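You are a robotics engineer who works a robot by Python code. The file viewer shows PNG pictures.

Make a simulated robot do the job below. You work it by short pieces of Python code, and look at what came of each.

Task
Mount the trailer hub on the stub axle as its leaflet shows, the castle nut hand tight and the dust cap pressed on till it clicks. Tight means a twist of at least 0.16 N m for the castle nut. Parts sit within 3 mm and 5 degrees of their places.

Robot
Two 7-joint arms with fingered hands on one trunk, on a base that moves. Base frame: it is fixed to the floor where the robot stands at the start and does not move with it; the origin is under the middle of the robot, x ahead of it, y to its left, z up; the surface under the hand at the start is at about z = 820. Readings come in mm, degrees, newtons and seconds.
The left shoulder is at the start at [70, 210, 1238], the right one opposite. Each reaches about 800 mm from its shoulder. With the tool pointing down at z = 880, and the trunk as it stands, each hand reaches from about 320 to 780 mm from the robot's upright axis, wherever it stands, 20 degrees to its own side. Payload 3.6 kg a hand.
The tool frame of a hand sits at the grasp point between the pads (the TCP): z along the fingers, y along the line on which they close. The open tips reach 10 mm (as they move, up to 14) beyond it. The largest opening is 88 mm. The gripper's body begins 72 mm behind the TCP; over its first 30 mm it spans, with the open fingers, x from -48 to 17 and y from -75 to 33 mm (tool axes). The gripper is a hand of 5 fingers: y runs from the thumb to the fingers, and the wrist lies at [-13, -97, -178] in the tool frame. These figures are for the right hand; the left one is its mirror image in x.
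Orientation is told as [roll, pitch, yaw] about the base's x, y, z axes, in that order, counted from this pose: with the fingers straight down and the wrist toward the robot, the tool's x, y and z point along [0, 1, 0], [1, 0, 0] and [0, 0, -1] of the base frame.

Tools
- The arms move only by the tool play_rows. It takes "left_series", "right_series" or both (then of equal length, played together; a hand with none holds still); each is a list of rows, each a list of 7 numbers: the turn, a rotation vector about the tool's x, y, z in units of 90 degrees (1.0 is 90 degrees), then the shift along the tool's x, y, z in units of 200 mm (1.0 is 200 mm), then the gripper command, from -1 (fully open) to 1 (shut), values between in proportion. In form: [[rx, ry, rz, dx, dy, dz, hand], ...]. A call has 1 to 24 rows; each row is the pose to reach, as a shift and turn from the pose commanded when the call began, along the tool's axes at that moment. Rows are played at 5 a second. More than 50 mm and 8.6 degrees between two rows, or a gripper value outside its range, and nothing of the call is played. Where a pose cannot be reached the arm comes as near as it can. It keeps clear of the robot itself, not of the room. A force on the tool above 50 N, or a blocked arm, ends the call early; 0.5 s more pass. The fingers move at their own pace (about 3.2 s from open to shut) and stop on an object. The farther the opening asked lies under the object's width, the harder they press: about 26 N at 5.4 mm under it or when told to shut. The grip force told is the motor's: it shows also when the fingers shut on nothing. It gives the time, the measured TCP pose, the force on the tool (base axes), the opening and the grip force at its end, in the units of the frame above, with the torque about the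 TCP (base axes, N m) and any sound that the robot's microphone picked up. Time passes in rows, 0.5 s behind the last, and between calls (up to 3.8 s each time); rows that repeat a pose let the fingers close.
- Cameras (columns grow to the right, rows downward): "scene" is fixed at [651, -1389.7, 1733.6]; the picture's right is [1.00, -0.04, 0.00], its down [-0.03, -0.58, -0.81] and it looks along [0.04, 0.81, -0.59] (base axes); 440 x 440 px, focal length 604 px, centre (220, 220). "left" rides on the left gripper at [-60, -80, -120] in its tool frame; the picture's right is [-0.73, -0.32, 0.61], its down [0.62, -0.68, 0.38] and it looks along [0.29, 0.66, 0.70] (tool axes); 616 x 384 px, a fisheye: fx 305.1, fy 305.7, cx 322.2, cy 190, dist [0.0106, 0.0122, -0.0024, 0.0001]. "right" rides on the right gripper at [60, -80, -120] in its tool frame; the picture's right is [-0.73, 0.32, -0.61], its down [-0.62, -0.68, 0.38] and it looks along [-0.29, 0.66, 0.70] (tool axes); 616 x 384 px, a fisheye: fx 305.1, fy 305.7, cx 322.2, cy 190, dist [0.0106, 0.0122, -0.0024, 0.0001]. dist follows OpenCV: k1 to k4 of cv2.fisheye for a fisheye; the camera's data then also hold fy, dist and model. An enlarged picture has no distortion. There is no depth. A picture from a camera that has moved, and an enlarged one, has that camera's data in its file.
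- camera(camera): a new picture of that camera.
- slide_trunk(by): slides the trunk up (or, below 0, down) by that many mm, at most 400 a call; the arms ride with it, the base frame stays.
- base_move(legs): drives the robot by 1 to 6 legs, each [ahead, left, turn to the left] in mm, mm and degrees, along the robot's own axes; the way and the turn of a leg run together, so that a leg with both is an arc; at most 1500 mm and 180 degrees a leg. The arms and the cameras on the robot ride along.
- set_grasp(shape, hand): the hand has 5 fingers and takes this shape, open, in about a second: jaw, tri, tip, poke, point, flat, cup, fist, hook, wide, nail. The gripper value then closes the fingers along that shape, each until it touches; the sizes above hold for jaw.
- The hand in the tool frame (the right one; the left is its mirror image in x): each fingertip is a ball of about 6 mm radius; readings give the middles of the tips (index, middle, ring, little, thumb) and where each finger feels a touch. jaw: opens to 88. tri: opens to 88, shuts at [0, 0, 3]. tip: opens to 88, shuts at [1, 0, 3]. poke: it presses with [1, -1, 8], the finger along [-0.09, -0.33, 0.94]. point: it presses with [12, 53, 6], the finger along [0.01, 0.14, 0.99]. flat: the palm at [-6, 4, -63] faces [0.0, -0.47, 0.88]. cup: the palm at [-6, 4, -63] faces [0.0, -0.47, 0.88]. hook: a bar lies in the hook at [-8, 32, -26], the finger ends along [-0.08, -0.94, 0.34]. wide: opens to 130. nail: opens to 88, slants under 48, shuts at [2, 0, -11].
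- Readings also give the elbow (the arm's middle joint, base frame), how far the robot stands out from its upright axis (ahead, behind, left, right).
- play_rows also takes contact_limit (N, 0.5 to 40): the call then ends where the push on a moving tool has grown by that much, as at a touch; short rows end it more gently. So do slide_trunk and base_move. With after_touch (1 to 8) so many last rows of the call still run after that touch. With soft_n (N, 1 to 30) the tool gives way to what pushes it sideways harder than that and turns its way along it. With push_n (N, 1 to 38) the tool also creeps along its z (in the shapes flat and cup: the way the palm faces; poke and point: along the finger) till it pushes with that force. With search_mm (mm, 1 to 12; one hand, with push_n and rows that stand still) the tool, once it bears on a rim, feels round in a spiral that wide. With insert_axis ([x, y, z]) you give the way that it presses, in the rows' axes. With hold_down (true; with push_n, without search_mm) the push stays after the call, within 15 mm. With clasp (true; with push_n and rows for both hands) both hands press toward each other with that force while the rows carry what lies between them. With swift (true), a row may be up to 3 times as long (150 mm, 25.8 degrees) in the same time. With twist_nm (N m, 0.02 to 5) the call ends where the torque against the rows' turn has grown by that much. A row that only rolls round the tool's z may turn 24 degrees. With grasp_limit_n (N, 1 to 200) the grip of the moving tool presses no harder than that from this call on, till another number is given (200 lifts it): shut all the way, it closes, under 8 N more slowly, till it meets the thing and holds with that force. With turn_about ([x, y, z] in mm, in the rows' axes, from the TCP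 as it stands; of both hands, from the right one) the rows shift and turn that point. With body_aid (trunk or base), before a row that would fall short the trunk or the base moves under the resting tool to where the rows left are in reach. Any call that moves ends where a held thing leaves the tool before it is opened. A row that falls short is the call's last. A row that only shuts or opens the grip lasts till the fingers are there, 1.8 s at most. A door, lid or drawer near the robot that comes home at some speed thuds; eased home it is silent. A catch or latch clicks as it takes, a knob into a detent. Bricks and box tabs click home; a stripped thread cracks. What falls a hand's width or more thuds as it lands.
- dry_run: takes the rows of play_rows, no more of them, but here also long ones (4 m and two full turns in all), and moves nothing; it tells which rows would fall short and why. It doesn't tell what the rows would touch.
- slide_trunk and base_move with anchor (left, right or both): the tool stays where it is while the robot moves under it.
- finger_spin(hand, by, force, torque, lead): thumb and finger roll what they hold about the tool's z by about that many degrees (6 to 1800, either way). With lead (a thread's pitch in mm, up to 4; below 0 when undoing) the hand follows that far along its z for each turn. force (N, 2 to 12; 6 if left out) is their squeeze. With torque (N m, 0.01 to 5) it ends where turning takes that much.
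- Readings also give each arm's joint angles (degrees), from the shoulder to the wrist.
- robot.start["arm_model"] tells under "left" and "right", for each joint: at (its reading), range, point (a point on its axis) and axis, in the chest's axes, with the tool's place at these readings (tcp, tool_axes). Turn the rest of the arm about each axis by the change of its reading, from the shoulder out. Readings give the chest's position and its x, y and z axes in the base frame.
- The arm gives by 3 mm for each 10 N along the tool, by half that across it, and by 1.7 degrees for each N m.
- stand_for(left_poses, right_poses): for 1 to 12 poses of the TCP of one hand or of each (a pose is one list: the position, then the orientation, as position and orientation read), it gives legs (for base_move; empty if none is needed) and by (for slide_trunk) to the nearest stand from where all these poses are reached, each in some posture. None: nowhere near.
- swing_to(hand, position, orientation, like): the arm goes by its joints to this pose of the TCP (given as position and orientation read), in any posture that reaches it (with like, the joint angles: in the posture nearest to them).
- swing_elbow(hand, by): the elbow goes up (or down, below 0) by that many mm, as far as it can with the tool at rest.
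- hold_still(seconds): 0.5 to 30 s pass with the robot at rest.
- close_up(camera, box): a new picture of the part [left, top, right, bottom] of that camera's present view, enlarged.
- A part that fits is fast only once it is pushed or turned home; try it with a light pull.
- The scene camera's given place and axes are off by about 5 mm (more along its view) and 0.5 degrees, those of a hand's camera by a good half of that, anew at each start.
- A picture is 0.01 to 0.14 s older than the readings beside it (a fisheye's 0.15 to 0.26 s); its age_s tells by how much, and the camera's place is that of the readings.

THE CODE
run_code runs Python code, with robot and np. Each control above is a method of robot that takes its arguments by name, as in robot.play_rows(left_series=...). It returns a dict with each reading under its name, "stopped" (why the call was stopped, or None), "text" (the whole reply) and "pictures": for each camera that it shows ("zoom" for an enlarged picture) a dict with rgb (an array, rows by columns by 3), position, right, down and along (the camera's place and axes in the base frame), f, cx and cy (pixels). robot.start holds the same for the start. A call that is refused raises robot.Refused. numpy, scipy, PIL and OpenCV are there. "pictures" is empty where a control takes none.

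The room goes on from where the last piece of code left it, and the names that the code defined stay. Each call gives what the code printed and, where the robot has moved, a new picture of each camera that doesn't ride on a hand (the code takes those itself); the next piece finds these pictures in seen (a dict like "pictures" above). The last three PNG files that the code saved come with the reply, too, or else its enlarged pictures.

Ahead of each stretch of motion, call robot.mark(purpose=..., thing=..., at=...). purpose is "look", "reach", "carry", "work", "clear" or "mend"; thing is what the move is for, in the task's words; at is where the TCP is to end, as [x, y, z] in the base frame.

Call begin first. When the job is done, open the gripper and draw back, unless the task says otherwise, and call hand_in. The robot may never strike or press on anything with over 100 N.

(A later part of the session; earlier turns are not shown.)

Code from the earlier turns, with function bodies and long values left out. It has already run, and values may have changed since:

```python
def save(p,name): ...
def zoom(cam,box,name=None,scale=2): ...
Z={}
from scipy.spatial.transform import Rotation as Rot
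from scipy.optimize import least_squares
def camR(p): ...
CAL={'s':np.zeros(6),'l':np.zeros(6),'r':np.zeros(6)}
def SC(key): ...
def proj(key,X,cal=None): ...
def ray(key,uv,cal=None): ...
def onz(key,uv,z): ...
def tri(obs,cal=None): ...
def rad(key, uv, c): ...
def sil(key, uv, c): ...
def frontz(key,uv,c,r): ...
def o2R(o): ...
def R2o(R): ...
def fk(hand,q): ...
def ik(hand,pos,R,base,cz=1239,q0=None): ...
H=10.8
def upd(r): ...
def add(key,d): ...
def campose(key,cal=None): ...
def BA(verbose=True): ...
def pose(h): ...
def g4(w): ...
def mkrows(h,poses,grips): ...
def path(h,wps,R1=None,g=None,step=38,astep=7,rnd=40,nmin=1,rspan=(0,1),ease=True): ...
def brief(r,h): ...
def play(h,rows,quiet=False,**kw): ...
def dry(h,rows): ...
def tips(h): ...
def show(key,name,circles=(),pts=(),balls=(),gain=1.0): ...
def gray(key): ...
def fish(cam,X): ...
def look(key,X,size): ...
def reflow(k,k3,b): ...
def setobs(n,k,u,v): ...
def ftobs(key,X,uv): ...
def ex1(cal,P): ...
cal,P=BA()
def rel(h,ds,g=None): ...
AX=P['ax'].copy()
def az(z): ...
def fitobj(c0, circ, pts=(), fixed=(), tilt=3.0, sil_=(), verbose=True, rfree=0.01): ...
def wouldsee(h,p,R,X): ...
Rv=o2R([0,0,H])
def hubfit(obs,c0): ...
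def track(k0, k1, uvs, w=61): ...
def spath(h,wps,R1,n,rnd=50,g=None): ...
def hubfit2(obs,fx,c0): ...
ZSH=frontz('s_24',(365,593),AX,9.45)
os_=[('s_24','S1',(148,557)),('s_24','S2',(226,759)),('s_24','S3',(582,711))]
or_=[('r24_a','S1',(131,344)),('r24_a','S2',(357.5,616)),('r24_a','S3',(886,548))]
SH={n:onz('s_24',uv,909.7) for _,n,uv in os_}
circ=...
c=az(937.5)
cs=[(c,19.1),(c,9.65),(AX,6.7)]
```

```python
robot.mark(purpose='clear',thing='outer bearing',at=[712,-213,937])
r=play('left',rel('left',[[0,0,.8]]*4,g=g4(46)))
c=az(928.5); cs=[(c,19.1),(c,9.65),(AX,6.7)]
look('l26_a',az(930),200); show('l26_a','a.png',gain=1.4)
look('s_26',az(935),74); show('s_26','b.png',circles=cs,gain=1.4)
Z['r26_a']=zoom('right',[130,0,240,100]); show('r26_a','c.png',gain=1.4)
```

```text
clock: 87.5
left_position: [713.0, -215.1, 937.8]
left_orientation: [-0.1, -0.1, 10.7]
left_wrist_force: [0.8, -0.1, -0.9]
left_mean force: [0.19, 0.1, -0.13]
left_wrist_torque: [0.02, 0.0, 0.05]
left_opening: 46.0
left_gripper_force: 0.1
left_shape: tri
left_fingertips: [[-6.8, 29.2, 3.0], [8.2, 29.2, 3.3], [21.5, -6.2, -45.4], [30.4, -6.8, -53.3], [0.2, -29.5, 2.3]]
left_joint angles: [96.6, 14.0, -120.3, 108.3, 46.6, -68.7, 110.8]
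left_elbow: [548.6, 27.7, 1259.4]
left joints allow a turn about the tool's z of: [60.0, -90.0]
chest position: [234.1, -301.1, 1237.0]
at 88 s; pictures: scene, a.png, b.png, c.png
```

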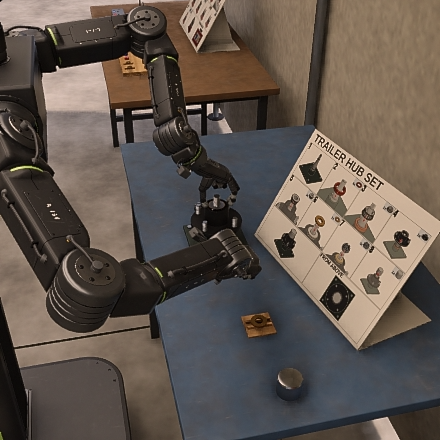

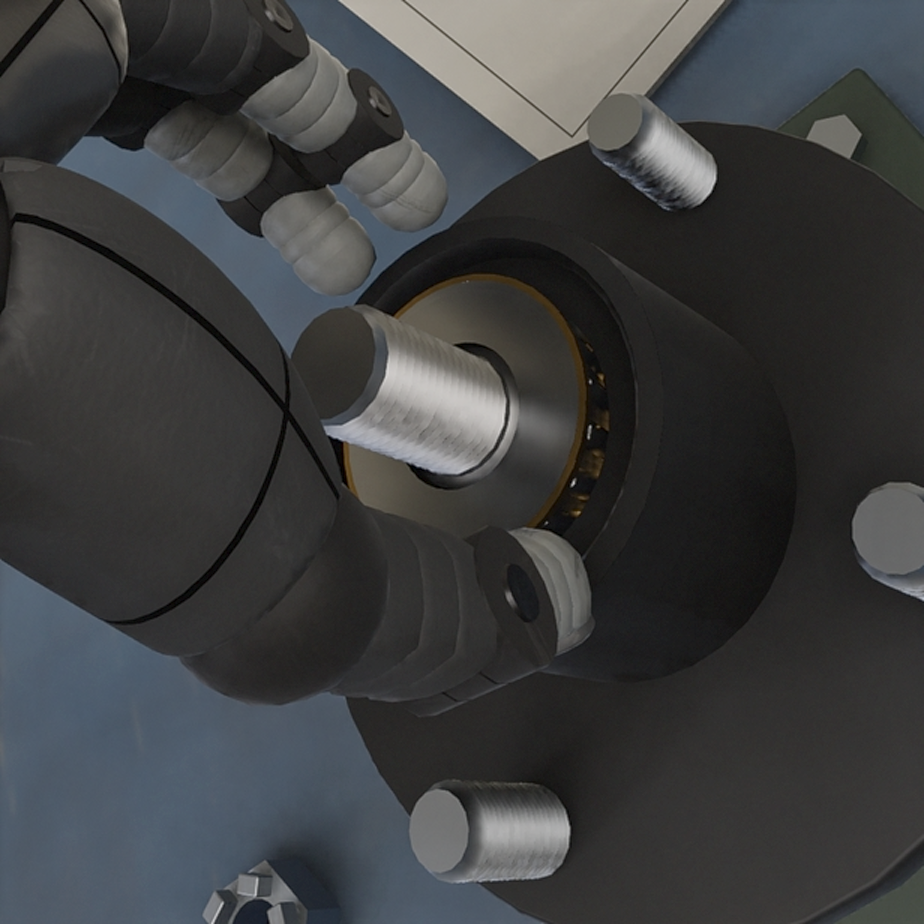

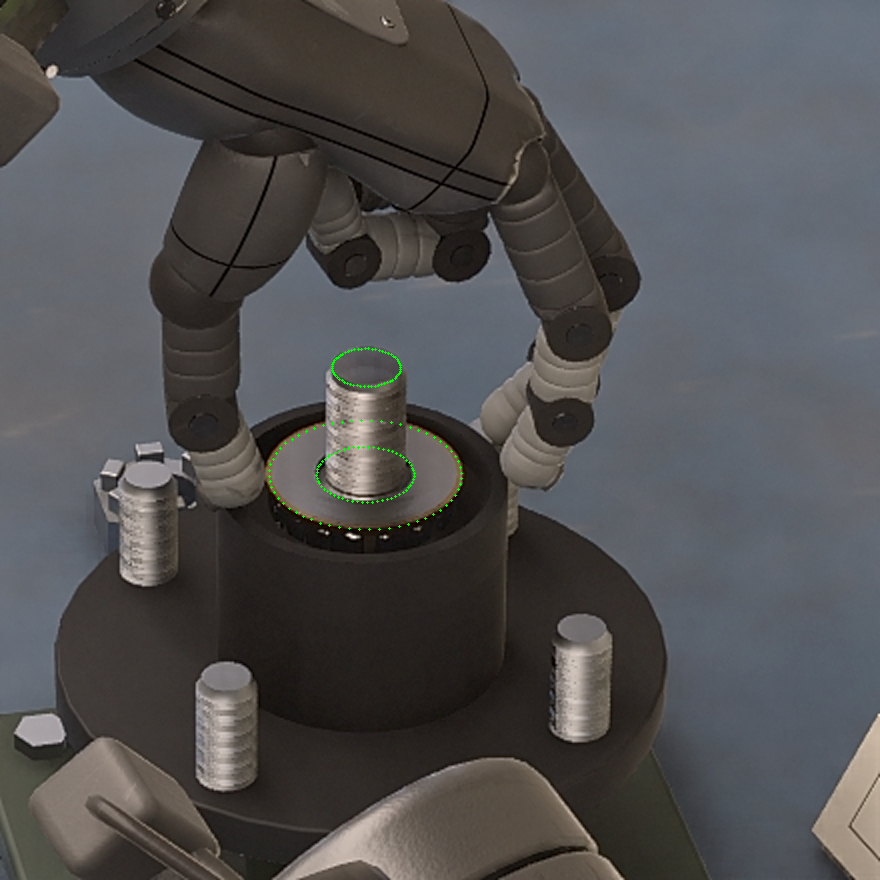

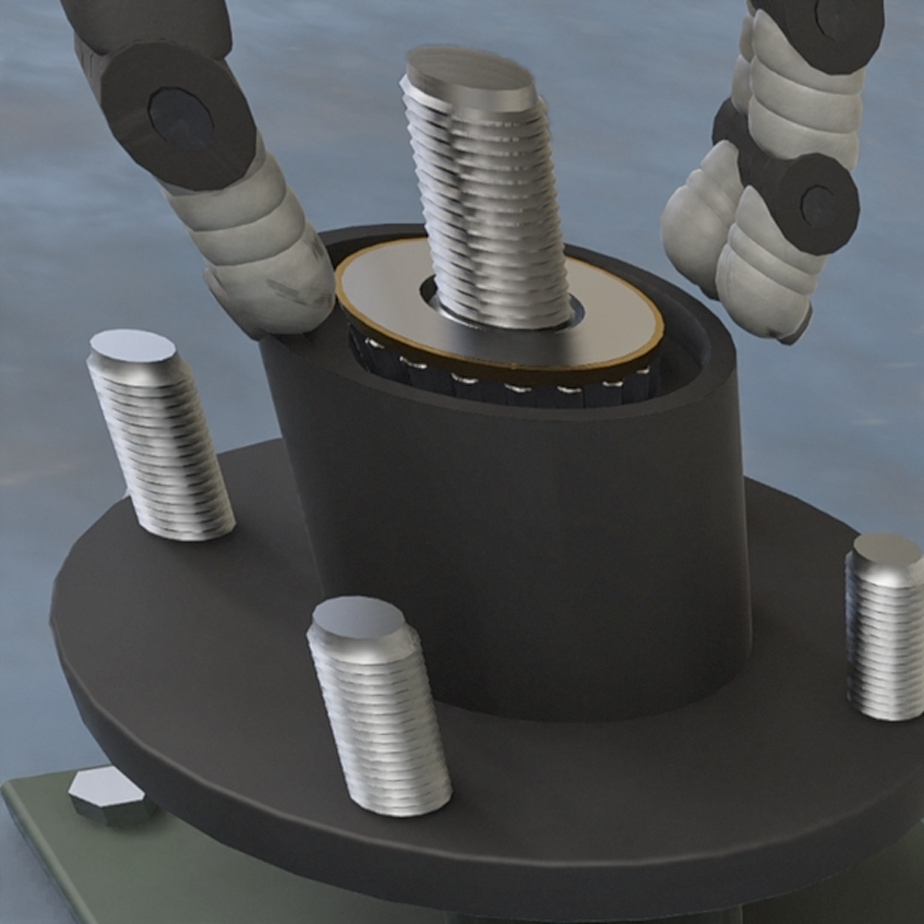

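```python
print(wouldsee('left',np.array([668,-62,1005]),Rv,az(962)))
robot.mark(purpose='clear',thing='outer bearing',at=[668,-62,1005])
p,R=pose('left')
r=play('left',path('left',[p+[0,0,62],[668,-62,1005]],Rv,rnd=35),quiet=True); print(r['left_position'],r['left_joint angles'],r['stopped'])
robot.mark(purpose='reach',thing='washer',at=[786,-502,838])
Rw=o2R([8,0,H+60])
rows=path('right',[[783,-498,890],[786.5,-502,860]],Rw,g=g4(50),rnd=25,rspan=(0,.85))
dry('right',rows)
r=play('right',rows)
c=P['wash']; cs=[(c,16.9),(c,8.4)]
look('r27_a',c+[0,0,15],180); show('r27_a','a.png',circles=cs,balls=[(t,6) for t in tips('right')[[0,4]]],gain=1.3)
look('s_27',c+[0,0,20],74); show('s_27','b.png',circles=cs,balls=[(t,6) for t in tips('right')[[0,4]]],gain=1.3)
```

```text
[547.  93.]
[667.0, -60.5, 1004.7] [110.9, 46.9, -125.8, 128.7, 47.2, -63.0, 95.9] None
8 every row is in reach
right fingertips at the last pose, as now bent (base frame): [[797.0, -471.0, 857.0], [798.0, -508.0, 899.0], [810.0, -516.0, 903.0], [821.0, -519.0, 907.0], [776.0, -532.0, 858.0]]
clock: 91.7
right_position: [787.4, -503.1, 859.3]
right_orientation: [7.8, -0.2, 70.7]
right_wrist_force: [0.2, -0.9, -0.6]
right_wrist_torque: [-0.03, 0.02, -0.05]
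right_opening: 50.5
right_gripper_force: 0.1
right_shape: tip
right_fingertips: [[-0.2, 31.3, 2.3], [-6.8, -3.1, -39.2], [-20.4, -5.9, -46.4], [-29.2, -7.4, -51.5], [0.2, -32.0, 2.2]]
right_joint angles: [45.6, 58.0, -61.4, 76.8, 107.4, -56.6, -57.3]
right_elbow: [529.1, -707.2, 1116.9]
right joints allow a turn about the tool's z of: [100.0, -30.0]
chest position: [233.8, -300.3, 1237.2]
at 92 s; pictures: scene, a.png, b.png
```

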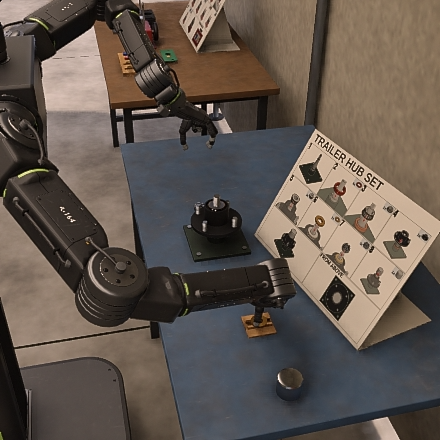

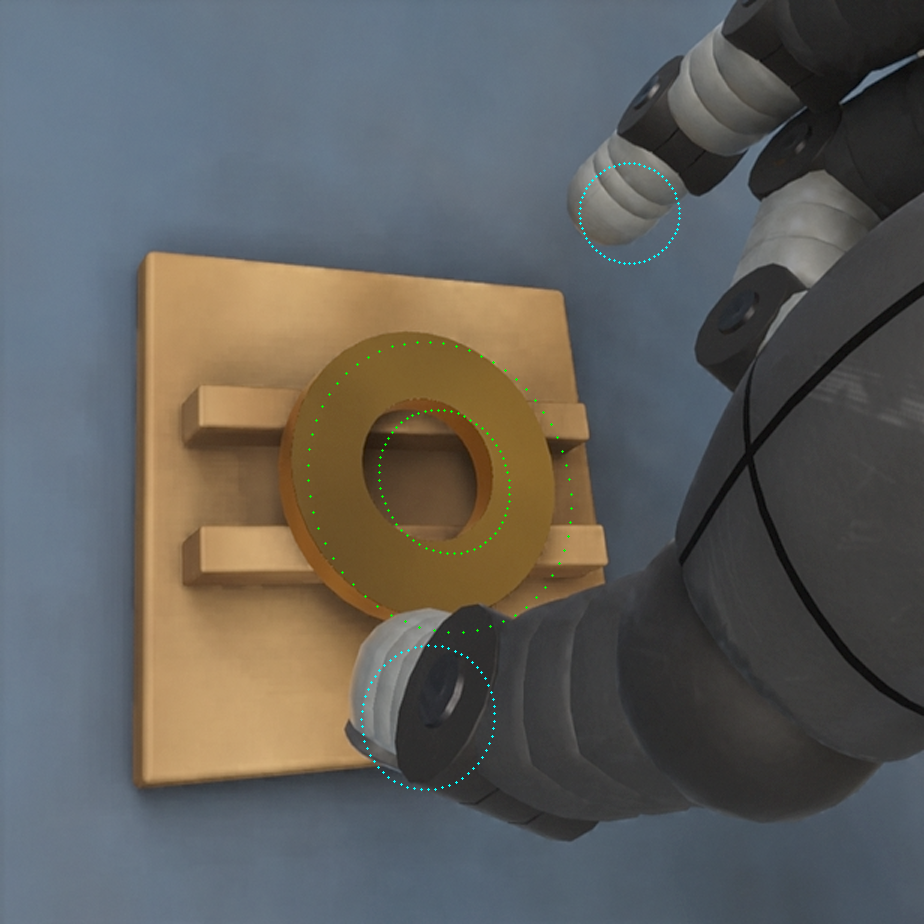

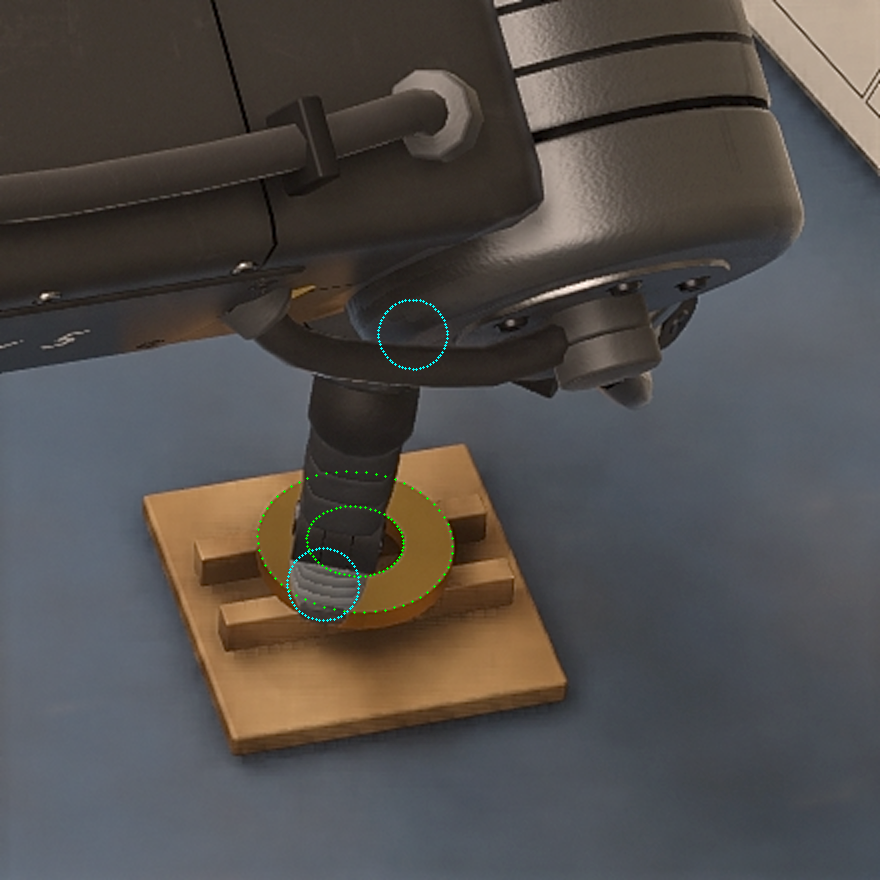

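```python
def fitmount(h,obs):
    ks=[k for k in Z if k[0]==h[0] and 'tool' in Z[k]]
    Rm=Rot.from_matrix([Z[k]['tool'][1].T@camR(Z[k]) for k in ks]).mean().as_matrix()
    t0=np.mean([Z[k]['tool'][1].T@(Z[k]['position']-Z[k]['tool'][0]) for k in ks],0)+Rm@CAL[h[0]][:3]
    Rm=Rm@Rot.from_rotvec(np.radians(CAL[h[0]][3:])).as_matrix()
    def f(t):
        r=[(t-t0)/2]
        for k,X,uv in obs:
            p=Z[k]; d=Rm@np.array([(uv[0]/1.5-p['cx'])/p['f'],(uv[1]/1.5-p['cy'])/p['f'],1]); d/=np.linalg.norm(d); e=np.array(X)-t; r.append((e-d*(e@d))/.6)
        return np.concatenate(r)
    s=least_squares(f,t0); print(h,t0.round(1),s.x.round(1),np.abs(s.fun).max().round(1)); return s.x,Rm
MT={}
MT['r']=fitmount('right',[('r4_f',[4.9,49.1,1.5],(416,145)),('r4_f',[-9,49.7,3.4],(467,195)),('r4_f',[-23.8,49.8,.4],(532,234)),('r4_f',[.3,-50.1,.9],(204,755)),('r9_a',[.2,49.6,2.5],(647,57)),('r9_a',[.3,-50.1,.9],(351,800)),('r27_a',[-.2,31.3,2.8],(617,196)),('r27_a',[.2,-32,2.5],(416,681))])
MT['l']=fitmount('left',[('l4_seal',[.2,40.8,2.7],(326,87)),('l4_seal',[.2,-42.2,2.5],(606,727)),('l22_a',[-7.8,38.3,2.9],(356,161)),('l22_a',[7.3,38.6,3.5],(288,226)),('l22_a',[-.1,-39.3,2.2],(540,683)),('l14_a',[-7.3,49.7,2.5],(272,118)),('l14_a',[7.2,50,4.2],(223,166)),('l14_a',[-.1,-49.7,.8],(474,668))])
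def tproj(k,X):
    t,R=MT[k[0]]; p=Z[k]; q=(np.atleast_2d(X)-t)@R
    return np.c_[p['f']*q[:,0]/q[:,2]+p['cx'],p['f']*q[:,1]/q[:,2]+p['cy']]*1.5
def truetcp(k,pts,sig=2.0):
    p,R=Z[k]['tool']
    def f(x):
        Rr=Rot.from_rotvec(np.radians(x[3:])).as_matrix()@R
        return np.concatenate([x/np.array([sig,sig,sig,.2,.2,.2])]+[(tproj(k,Rr.T@(X-p-x[:3]))[0]-uv)/1.5 for X,uv in pts])
    s=least_squares(f,np.zeros(6)); print('true-read',s.x.round(2),'res',s.fun[6:].round(1)); return p+s.x[:3]
zb=824.2; zr=832.6
pts=[(P['wash'],(428,469))]+[(onz('s_wash',a,zr),b) for a,b in [((279,397),(201,385)),((286,416),(201,428)),((302,463),(202,527)),((310,482),(202,571)),((561,351),(584,404)),((589,415),(602,526)),((597,433),(608,564))]]
tt=truetcp('r27_a',pts); print(tt)
```

```text
right [  60.9  -75.8 -112.8] [  60.1  -76.5 -113.4] 1.0
left [ -62.1  -82.5 -120.8] [ -61.   -82.3 -122. ] 1.7
true-read [0.27 0.64 1.23 0.   0.06 0.01] res [ 0.7 -0.3  0.2  0.1  0.5 -1.8 -1.   0.9  0.3  0.8 -0.6  0.5  0.   0.5
 -0.1 -1. ]
[ 787.66672303 -502.45852606  860.52790605]
at 92 s; pictures: none, as the robot has not moved
```

```python
w=P['wash'].copy(); w[2]=834.9
d=w-Rw@np.array([0,-1.2,2.8])-tt; print(d)
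r=play('right',rel('right',[d*np.array([min(1,2*t),min(1,2*t),t]) for t in (.2,.5,.8,1)]),quiet=True); print(r['right_position'],r['right_wrist_force'])
look('r28_a',P['wash'],180); show('r28_a','a.png',gain=1.3)
print(tproj('r28_a',np.array([0,-1.2,2.8])+Rw.T@[0,0,1.8]))
```

```text
[ -1.26766054   0.29945574 -22.85515546]
[783.8, -500.1, 837.2] [-0.4, 0.3, -0.1]
[[474.63800066 418.5104661 ]]
at 94 s; pictures: scene, a.png
```

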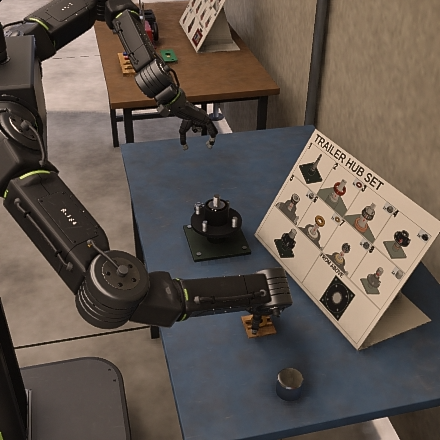

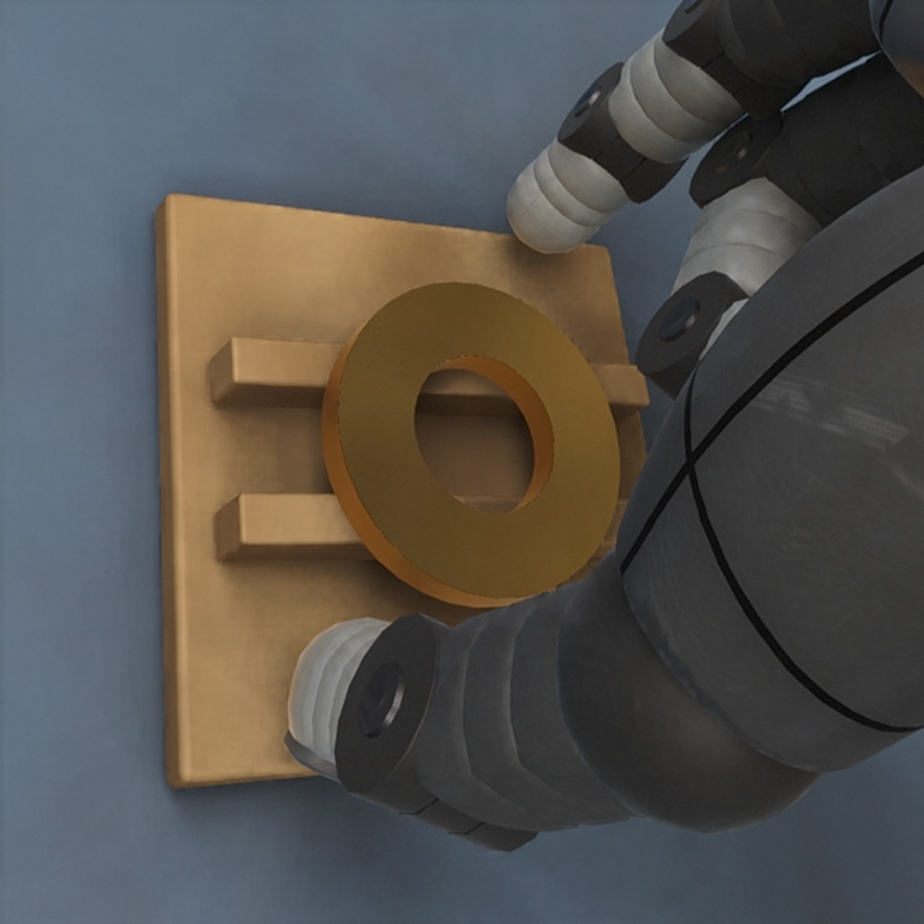

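```python
pts=[(P['wash'],(485,432))]+[(onz('s_wash',a,zr),b) for a,b in [((279,397),(233,337)),((286,416),(234,384)),((302,463),(240,493)),((310,482),(241,544)),((561,351),(639,365))]]
tt=truetcp('r28_a',pts); d=w-Rw@np.array([0,-1.2,2.8])-tt; print(tt,d)
d=np.clip(d,-2,2)
r=play('right',rel('right',[d]*5,g=g4(20)),grasp_limit_n=8)
look('r29_a',P['wash'],180); show('r29_a','a.png',gain=1.3)
look('s_29',c+[0,0,10],74); show('s_29','b.png',circles=cs,gain=1.3)
```

```text
true-read [ 1.29 -1.    0.65  0.01  0.06 -0.14] res [-0.5 -0.4  0.2  0.1  0.8 -1.8 -1.2  1.4  0.7 -0.1  0.1  0.9]
[ 785.08511316 -501.097516    837.85143953] [ 1.31394933 -1.06155433 -0.17868894]
clock: 95.2
right_position: [785.6, -501.5, 836.2]
right_orientation: [7.8, -0.2, 70.7]
right_wrist_force: [-0.7, 0.1, 0.1]
right_mean force: [-0.09, 0.04, 0.17]
right_wrist_torque: [-0.01, 0.0, 0.0]
right_opening: 26.5
right_gripper_force: 8.2
right_shape: tip
right_fingertips: [[-0.3, 19.1, 4.0], [-8.5, -2.5, -46.4], [-21.1, -5.7, -51.1], [-29.8, -6.4, -56.6], [0.0, -21.9, 2.6]]
right_touch: [[-1.1, 15.8, 3.2], -, -, -, [-1.4, -16.8, 2.2]]
right_joint angles: [43.5, 56.1, -61.2, 74.1, 107.4, -55.1, -59.8]
right_elbow: [528.1, -699.3, 1110.0]
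right joints allow a turn about the tool's z of: [180.0, -40.0]
chest position: [233.8, -300.3, 1237.2]
at 95 s; pictures: scene, a.png, b.png
```

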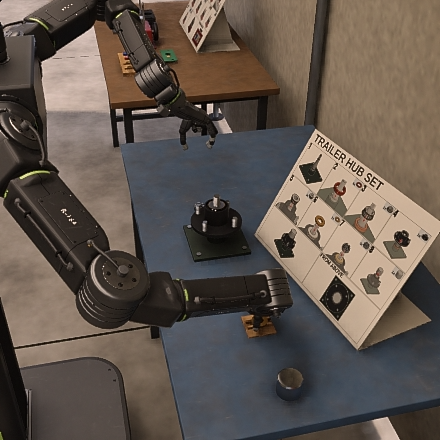

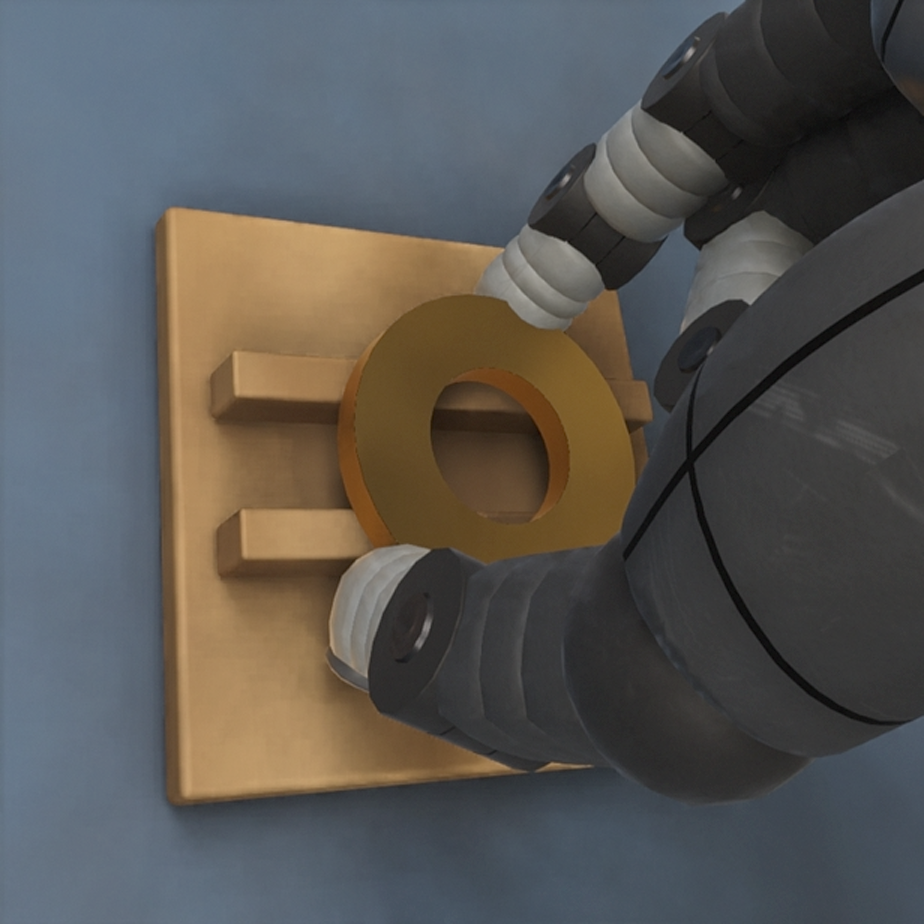

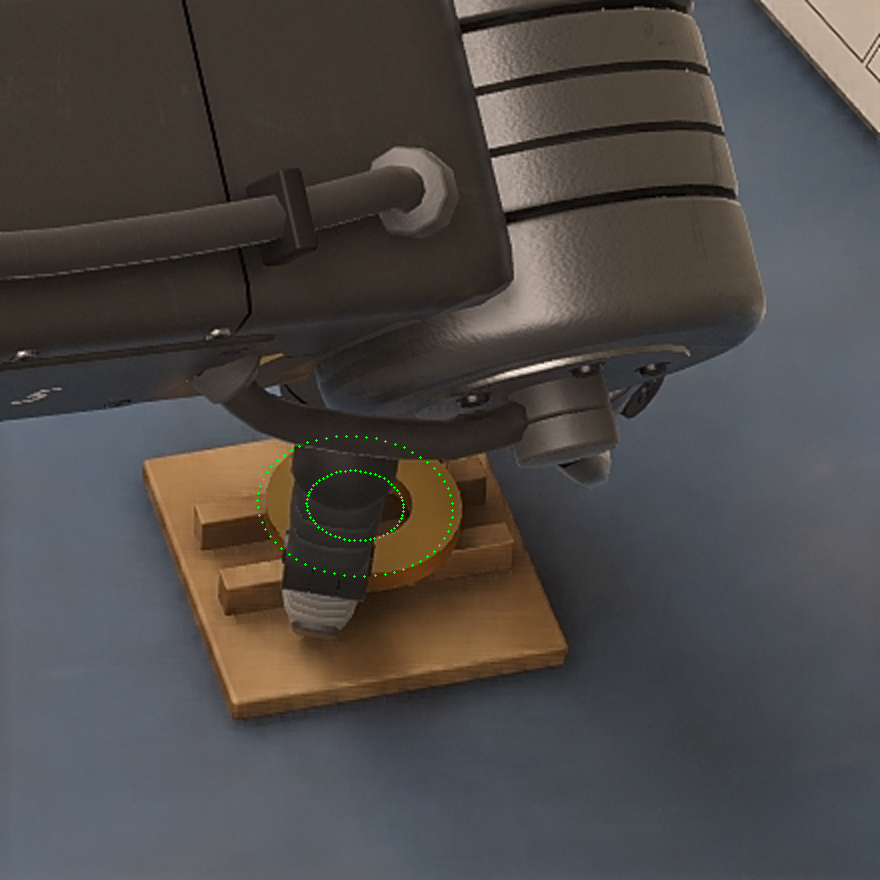

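```python
robot.mark(purpose='carry',thing='washer',at=[710,-212,937])
p,R=pose('right'); ot=R.T@(np.array([787,-502.8,836.7])-np.array([786.4,-502.1,837.6]))
Rw2=o2R([8,0,H+25]); tg=az(966)-Rw2@ot
rows=path('right',[p+[0,0,60],[725,-290,990],tg+[0,0,22],tg],Rw2,rnd=45,step=32,rspan=(.12,.9))
dry('right',rows)
r=play('right',rows)
c=az(966); cs=[(c,16.9),(c,8.4),(AX,6.7)]
look('r30_a',az(950),200); show('r30_a','a.png',gain=1.4)
look('s_30',az(955),74); show('s_30','b.png',circles=cs,gain=1.4)
look('l30_a',az(950),130); show('l30_a','c.png',gain=1.4)
```

```text
14 every row is in reach
right fingertips at the last pose, as now bent (base frame): [[725.0, -201.0, 963.0], [715.0, -225.0, 1012.0], [721.0, -239.0, 1015.0], [726.0, -247.0, 1018.0], [692.0, -225.0, 964.0]]
clock: 99.2
right_position: [710.5, -212.9, 967.2]
right_orientation: [8.1, 0.3, 36.4]
right_wrist_force: [0.4, 0.8, -1.2]
right_wrist_torque: [-0.01, 0.01, -0.01]
right_opening: 26.5
right_gripper_force: 8.0
right_shape: tip
right_fingertips: [[-0.3, 19.1, 4.0], [-6.7, -2.5, -50.6], [-21.8, -4.0, -55.0], [-31.1, -3.8, -58.7], [0.0, -21.9, 2.6]]
right_touch: [[-1.1, 15.9, 3.3], -, -, -, [-1.3, -16.9, 3.5]]
right_joint angles: [58.9, 32.8, -72.1, 113.1, 42.3, -70.4, 53.9]
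right_elbow: [601.9, -584.6, 1106.8]
right joints allow a turn about the tool's z of: [130.0, -120.0]
chest position: [235.2, -298.9, 1239.9]
at 99 s; pictures: scene, a.png, b.png, c.png
```

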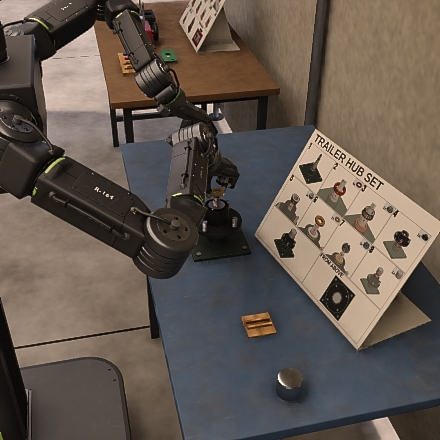

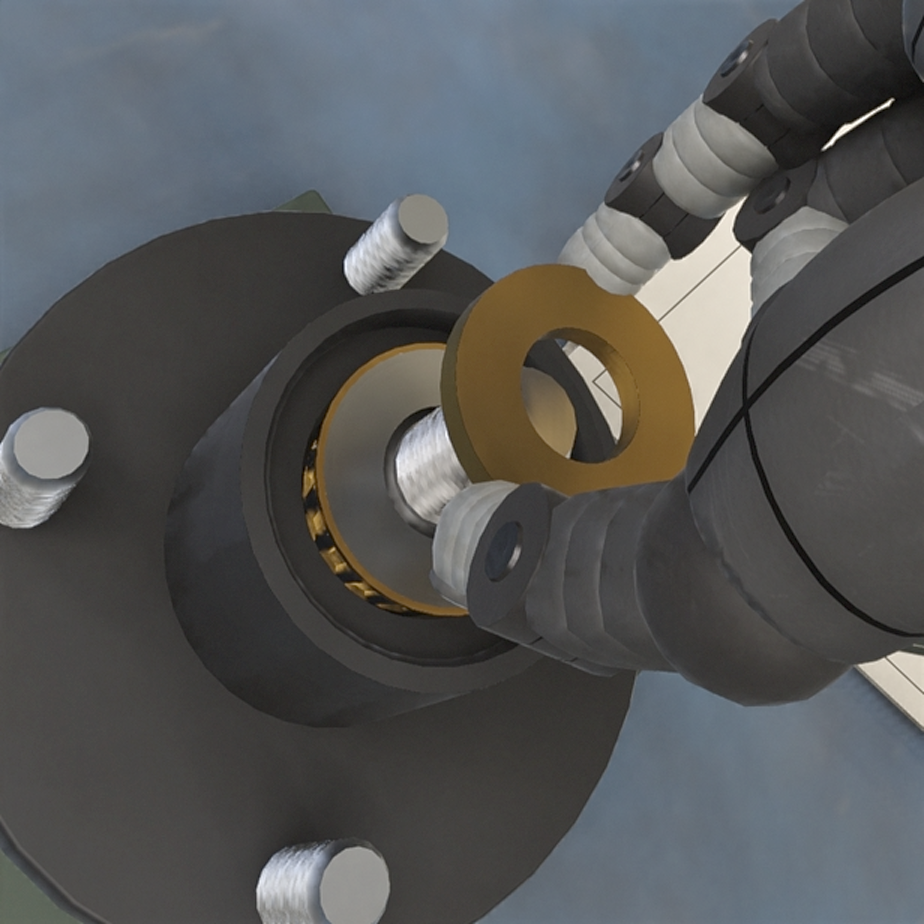

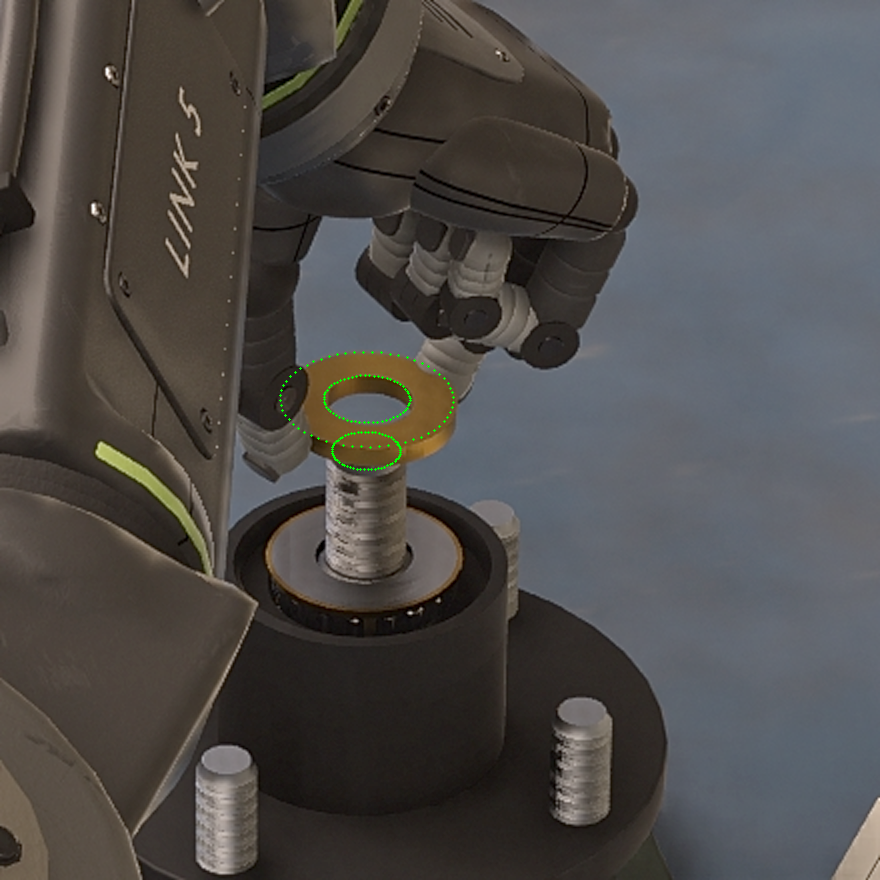

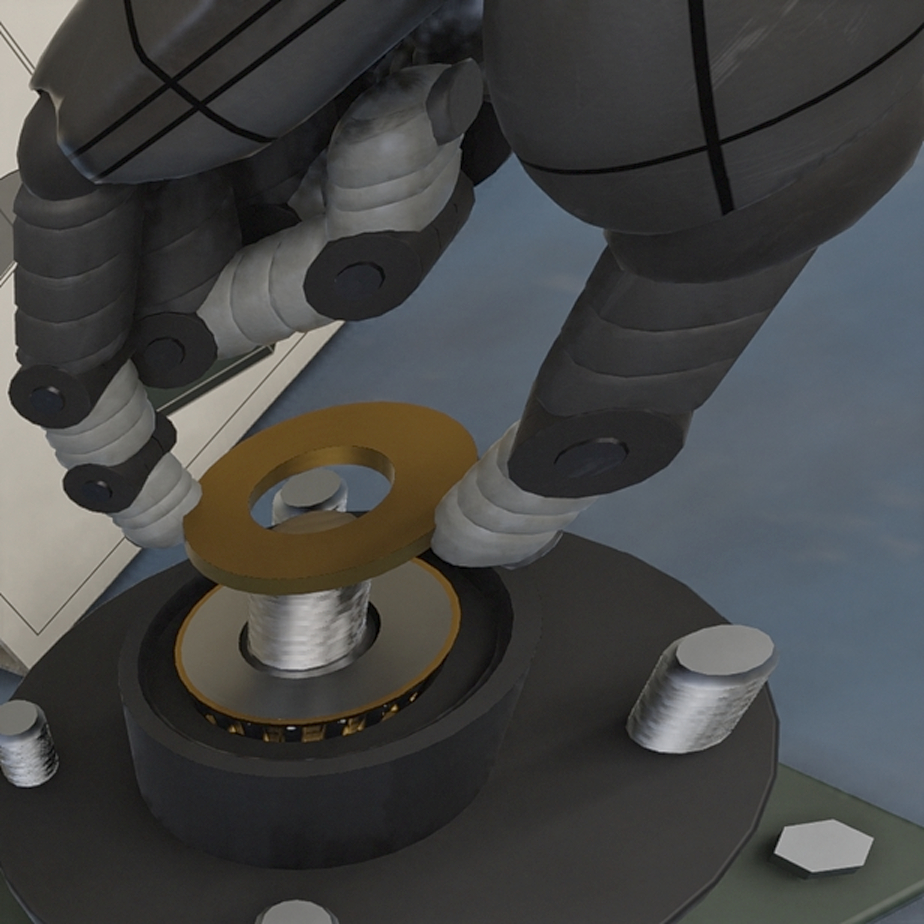

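```python
circ=[('r30_a',8.4,0,[(565,327),(600,337),(630,370),(640,410),(628,445),(590,463),(555,451),(528,415),(522,380),(535,342)]),
('r30_a',16.9,0,[(550,264),(500,279),(465,323),(455,380),(468,438),(660,325),(690,390)]),
('l30_a',8.4,0,[(345,445),(385,455),(396,476),(375,508),(300,534),(262,526),(248,503),(265,474),(305,452)]),
('s_30',8.4,0,[(324,399),(411,399),(367,376),(367,423)])]
c=fitobj(az(966),circ,pts=[('r30_a',SH['S1'],(51,444)),('r30_a',SH['S2'],(355,888)),('r30_a',SH['S4'],(423,219)),('l30_a',SH['S1'],(725,650)),('l30_a',SH['S3'],(311,488)),('l30_a',P['B1'],(824,844))],
 fixed=[('r30_a',19.1,928.5,[(430,343),(375,357),(335,400),(320,470),(335,535),(380,590),(450,612)]),('l30_a',19.1,928.5,[(176,652),(205,703),(290,724),(380,706),(440,660),(461,612),(440,570)]),('r30_a',6.7,AX[2],[(530,367),(560,385),(576,420),(571,452)])],rfree=.2)
```

```text
centre [ 708.35 -214.19  966.22] off axle [-1.13 -0.96] sd [0.14 0.13 0.19 0.79 0.73] tilt [ 2.1 -0.8] rms 27.16 {(8.4, 0): np.float64(0.32), (16.9, 0): np.float64(-0.17)}
#l30 true-read [ 61.7 -12.4  87.5] [ 21.95  -5.69 -32.21]
#r30 true-read [-1.8 -0.2 -0.8] [ 0.56 -0.96 -0.24]
at 99 s; pictures: none, as the robot has not moved
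```

```python
CAL.pop('#l30');CAL.pop('#r30')
def assoc(k,uvs):
    C={**SH,**{n:P[n] for n in ('B1','B2','B3','B4')}}; out=[]
    for uv in uvs:
        n=min(C,key=lambda n:np.linalg.norm(proj(k,C[n])[0]-uv)); print(k,n,(proj(k,C[n])[0]-uv).round(),end='; '); out.append((k,C[n],uv))
    print(); return out
pts=assoc('r30_a',[(51,444),(355,888),(423,219)])+assoc('l30_a',[(725,650),(311,488),(824,844)])
fixed=[('r30_a',19.1,928.5,[(430,343),(375,357),(335,400),(320,470),(335,535),(380,590),(450,612)]),('l30_a',19.1,928.5,[(176,652),(205,703),(290,724),(380,706),(440,660),(461,612),(440,570)]),('r30_a',6.7,AX[2],[(530,367),(560,385),(576,420),(571,452)])]
c=fitobj(az(966),circ,pts=pts,fixed=fixed,rfree=.2)
c=fitobj(az(966),circ,pts=pts[-1:],fixed=fixed,rfree=.2)
```

```text
r30_a S1 [-11.  -1.]; r30_a S2 [-14.  -0.]; r30_a S4 [-7. -0.]; 
l30_a S2 [-18.  -2.]; l30_a S3 [-12.  -3.]; l30_a B4 [-8. -5.]; 
centre [ 709.71 -213.71  965.89] off axle [ 0.23 -0.48] sd [0.14 0.11 0.19 0.71 0.69] tilt [0.8 1.5] rms 1.02 {(8.4, 0): np.float64(0.0), (16.9, 0): np.float64(-0.07)}
#l30 true-read [ 2.7 -0.1 -0.4] [0.07 0.35 0.04]
#r30 true-read [-0.8  0.1 -1. ] [ 0.22  0.21 -0.3 ]
centre [ 709.65 -213.71  965.99] off axle [ 0.16 -0.48] sd [0.15 0.12 0.19 0.72 0.71] tilt [0.5 1.5] rms 0.68 {(8.4, 0): np.float64(-0.01), (16.9, 0): np.float64(-0.07)}
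#l30 true-read [ 3.  -0.1 -0.7] [-0.02  0.34 -0.06]
#r30 true-read [-0.7  0.2 -1.1] [-0.35  0.08  0.  ]
at 99 s; pictures: none, as the robot has not moved
```

```python
r=play('right',rel('right',[[-.2,.5,-z] for z in (4,8,12,17,22,26,28.5,30)]),contact_limit=3.5)
c=az(936); cs=[(c,16.9),(c,8.4),(AX,6.7)]
look('s_31',az(945),74); show('s_31','b.png',circles=cs,gain=1.4)
look('l31_a',az(945),130); show('l31_a','c.png',gain=1.4)
```

```text
clock: 100.8
right_position: [709.8, -212.9, 951.4]
right_orientation: [8.1, 0.4, 36.4]
right_wrist_force: [-1.3, 1.1, -2.8]
right_wrist_torque: [0.01, 0.01, 0.03]
right_opening: 19.2
right_gripper_force: 7.8
right_shape: tip
right_fingertips: [[0.7, 10.0, 2.4], [-6.7, -2.5, -50.6], [-21.8, -4.0, -55.0], [-31.1, -3.8, -58.7], [0.3, -13.3, 0.1]]
right_touch: [[0.3, 7.2, 2.0], -, -, -, [0.6, -8.9, 0.8]]
right_joint angles: [57.2, 32.5, -72.6, 112.1, 40.6, -68.9, 53.6]
right_elbow: [599.9, -588.9, 1096.2]
right joints allow a turn about the tool's z of: [130.0, -120.0]
chest position: [234.8, -297.8, 1240.3]
stopped in row 6 (right hand): the force on the tool changed by as much as was asked; the commanded pose now lies on the row's line, as far along as the tool got
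at 101 s; pictures: scene, b.png, c.png
```

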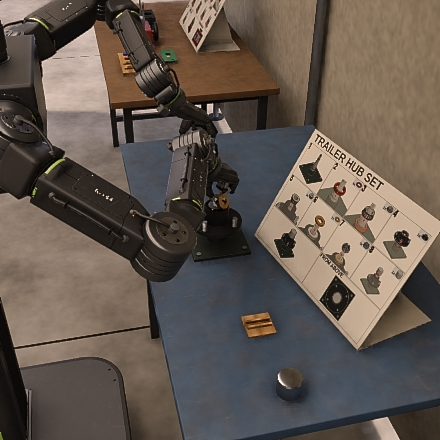

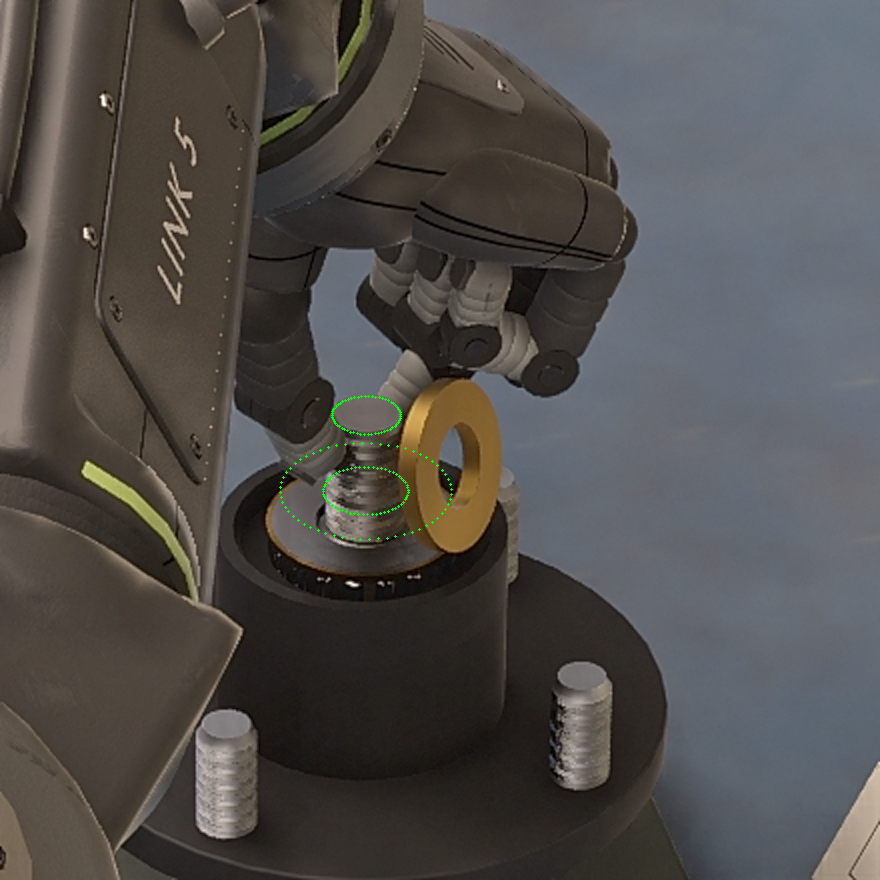

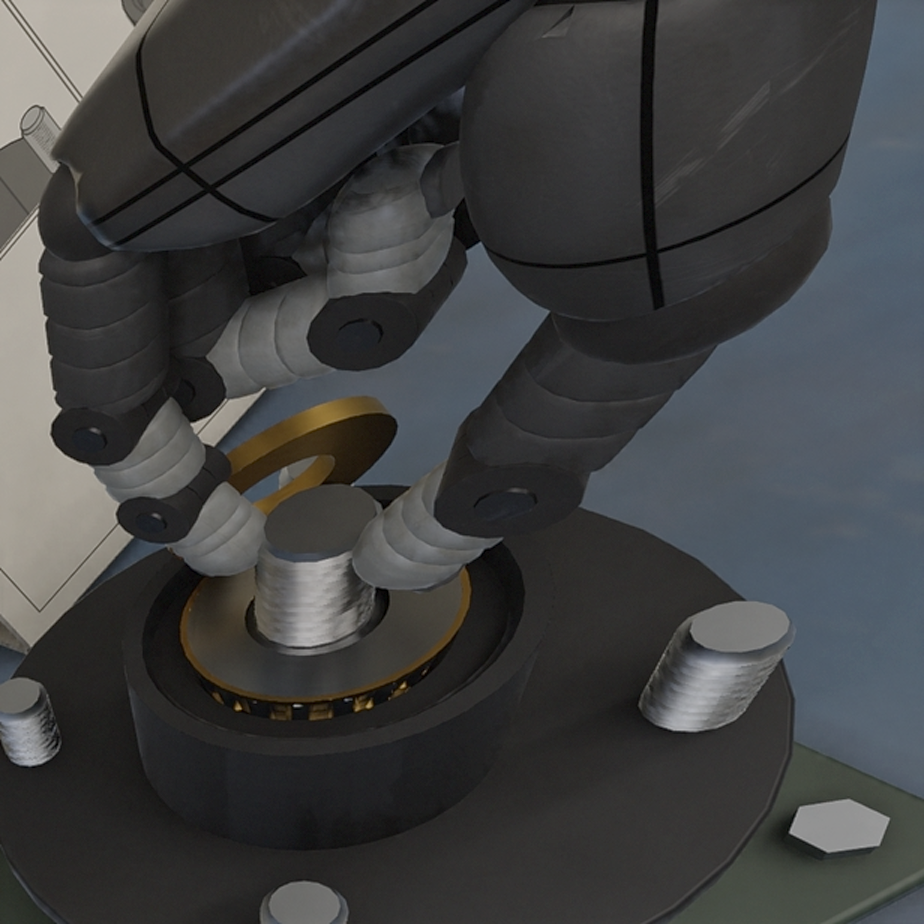

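```python
look('s_32',az(945),74); show('s_32','b.png',gain=1.5)
look('l32_a',az(945),130); show('l32_a','c.png',gain=1.5)
look('r32_a',az(945),200); show('r32_a','a.png',gain=1.5)
```

```text
at 101 s; pictures: b.png, c.png, a.png
```

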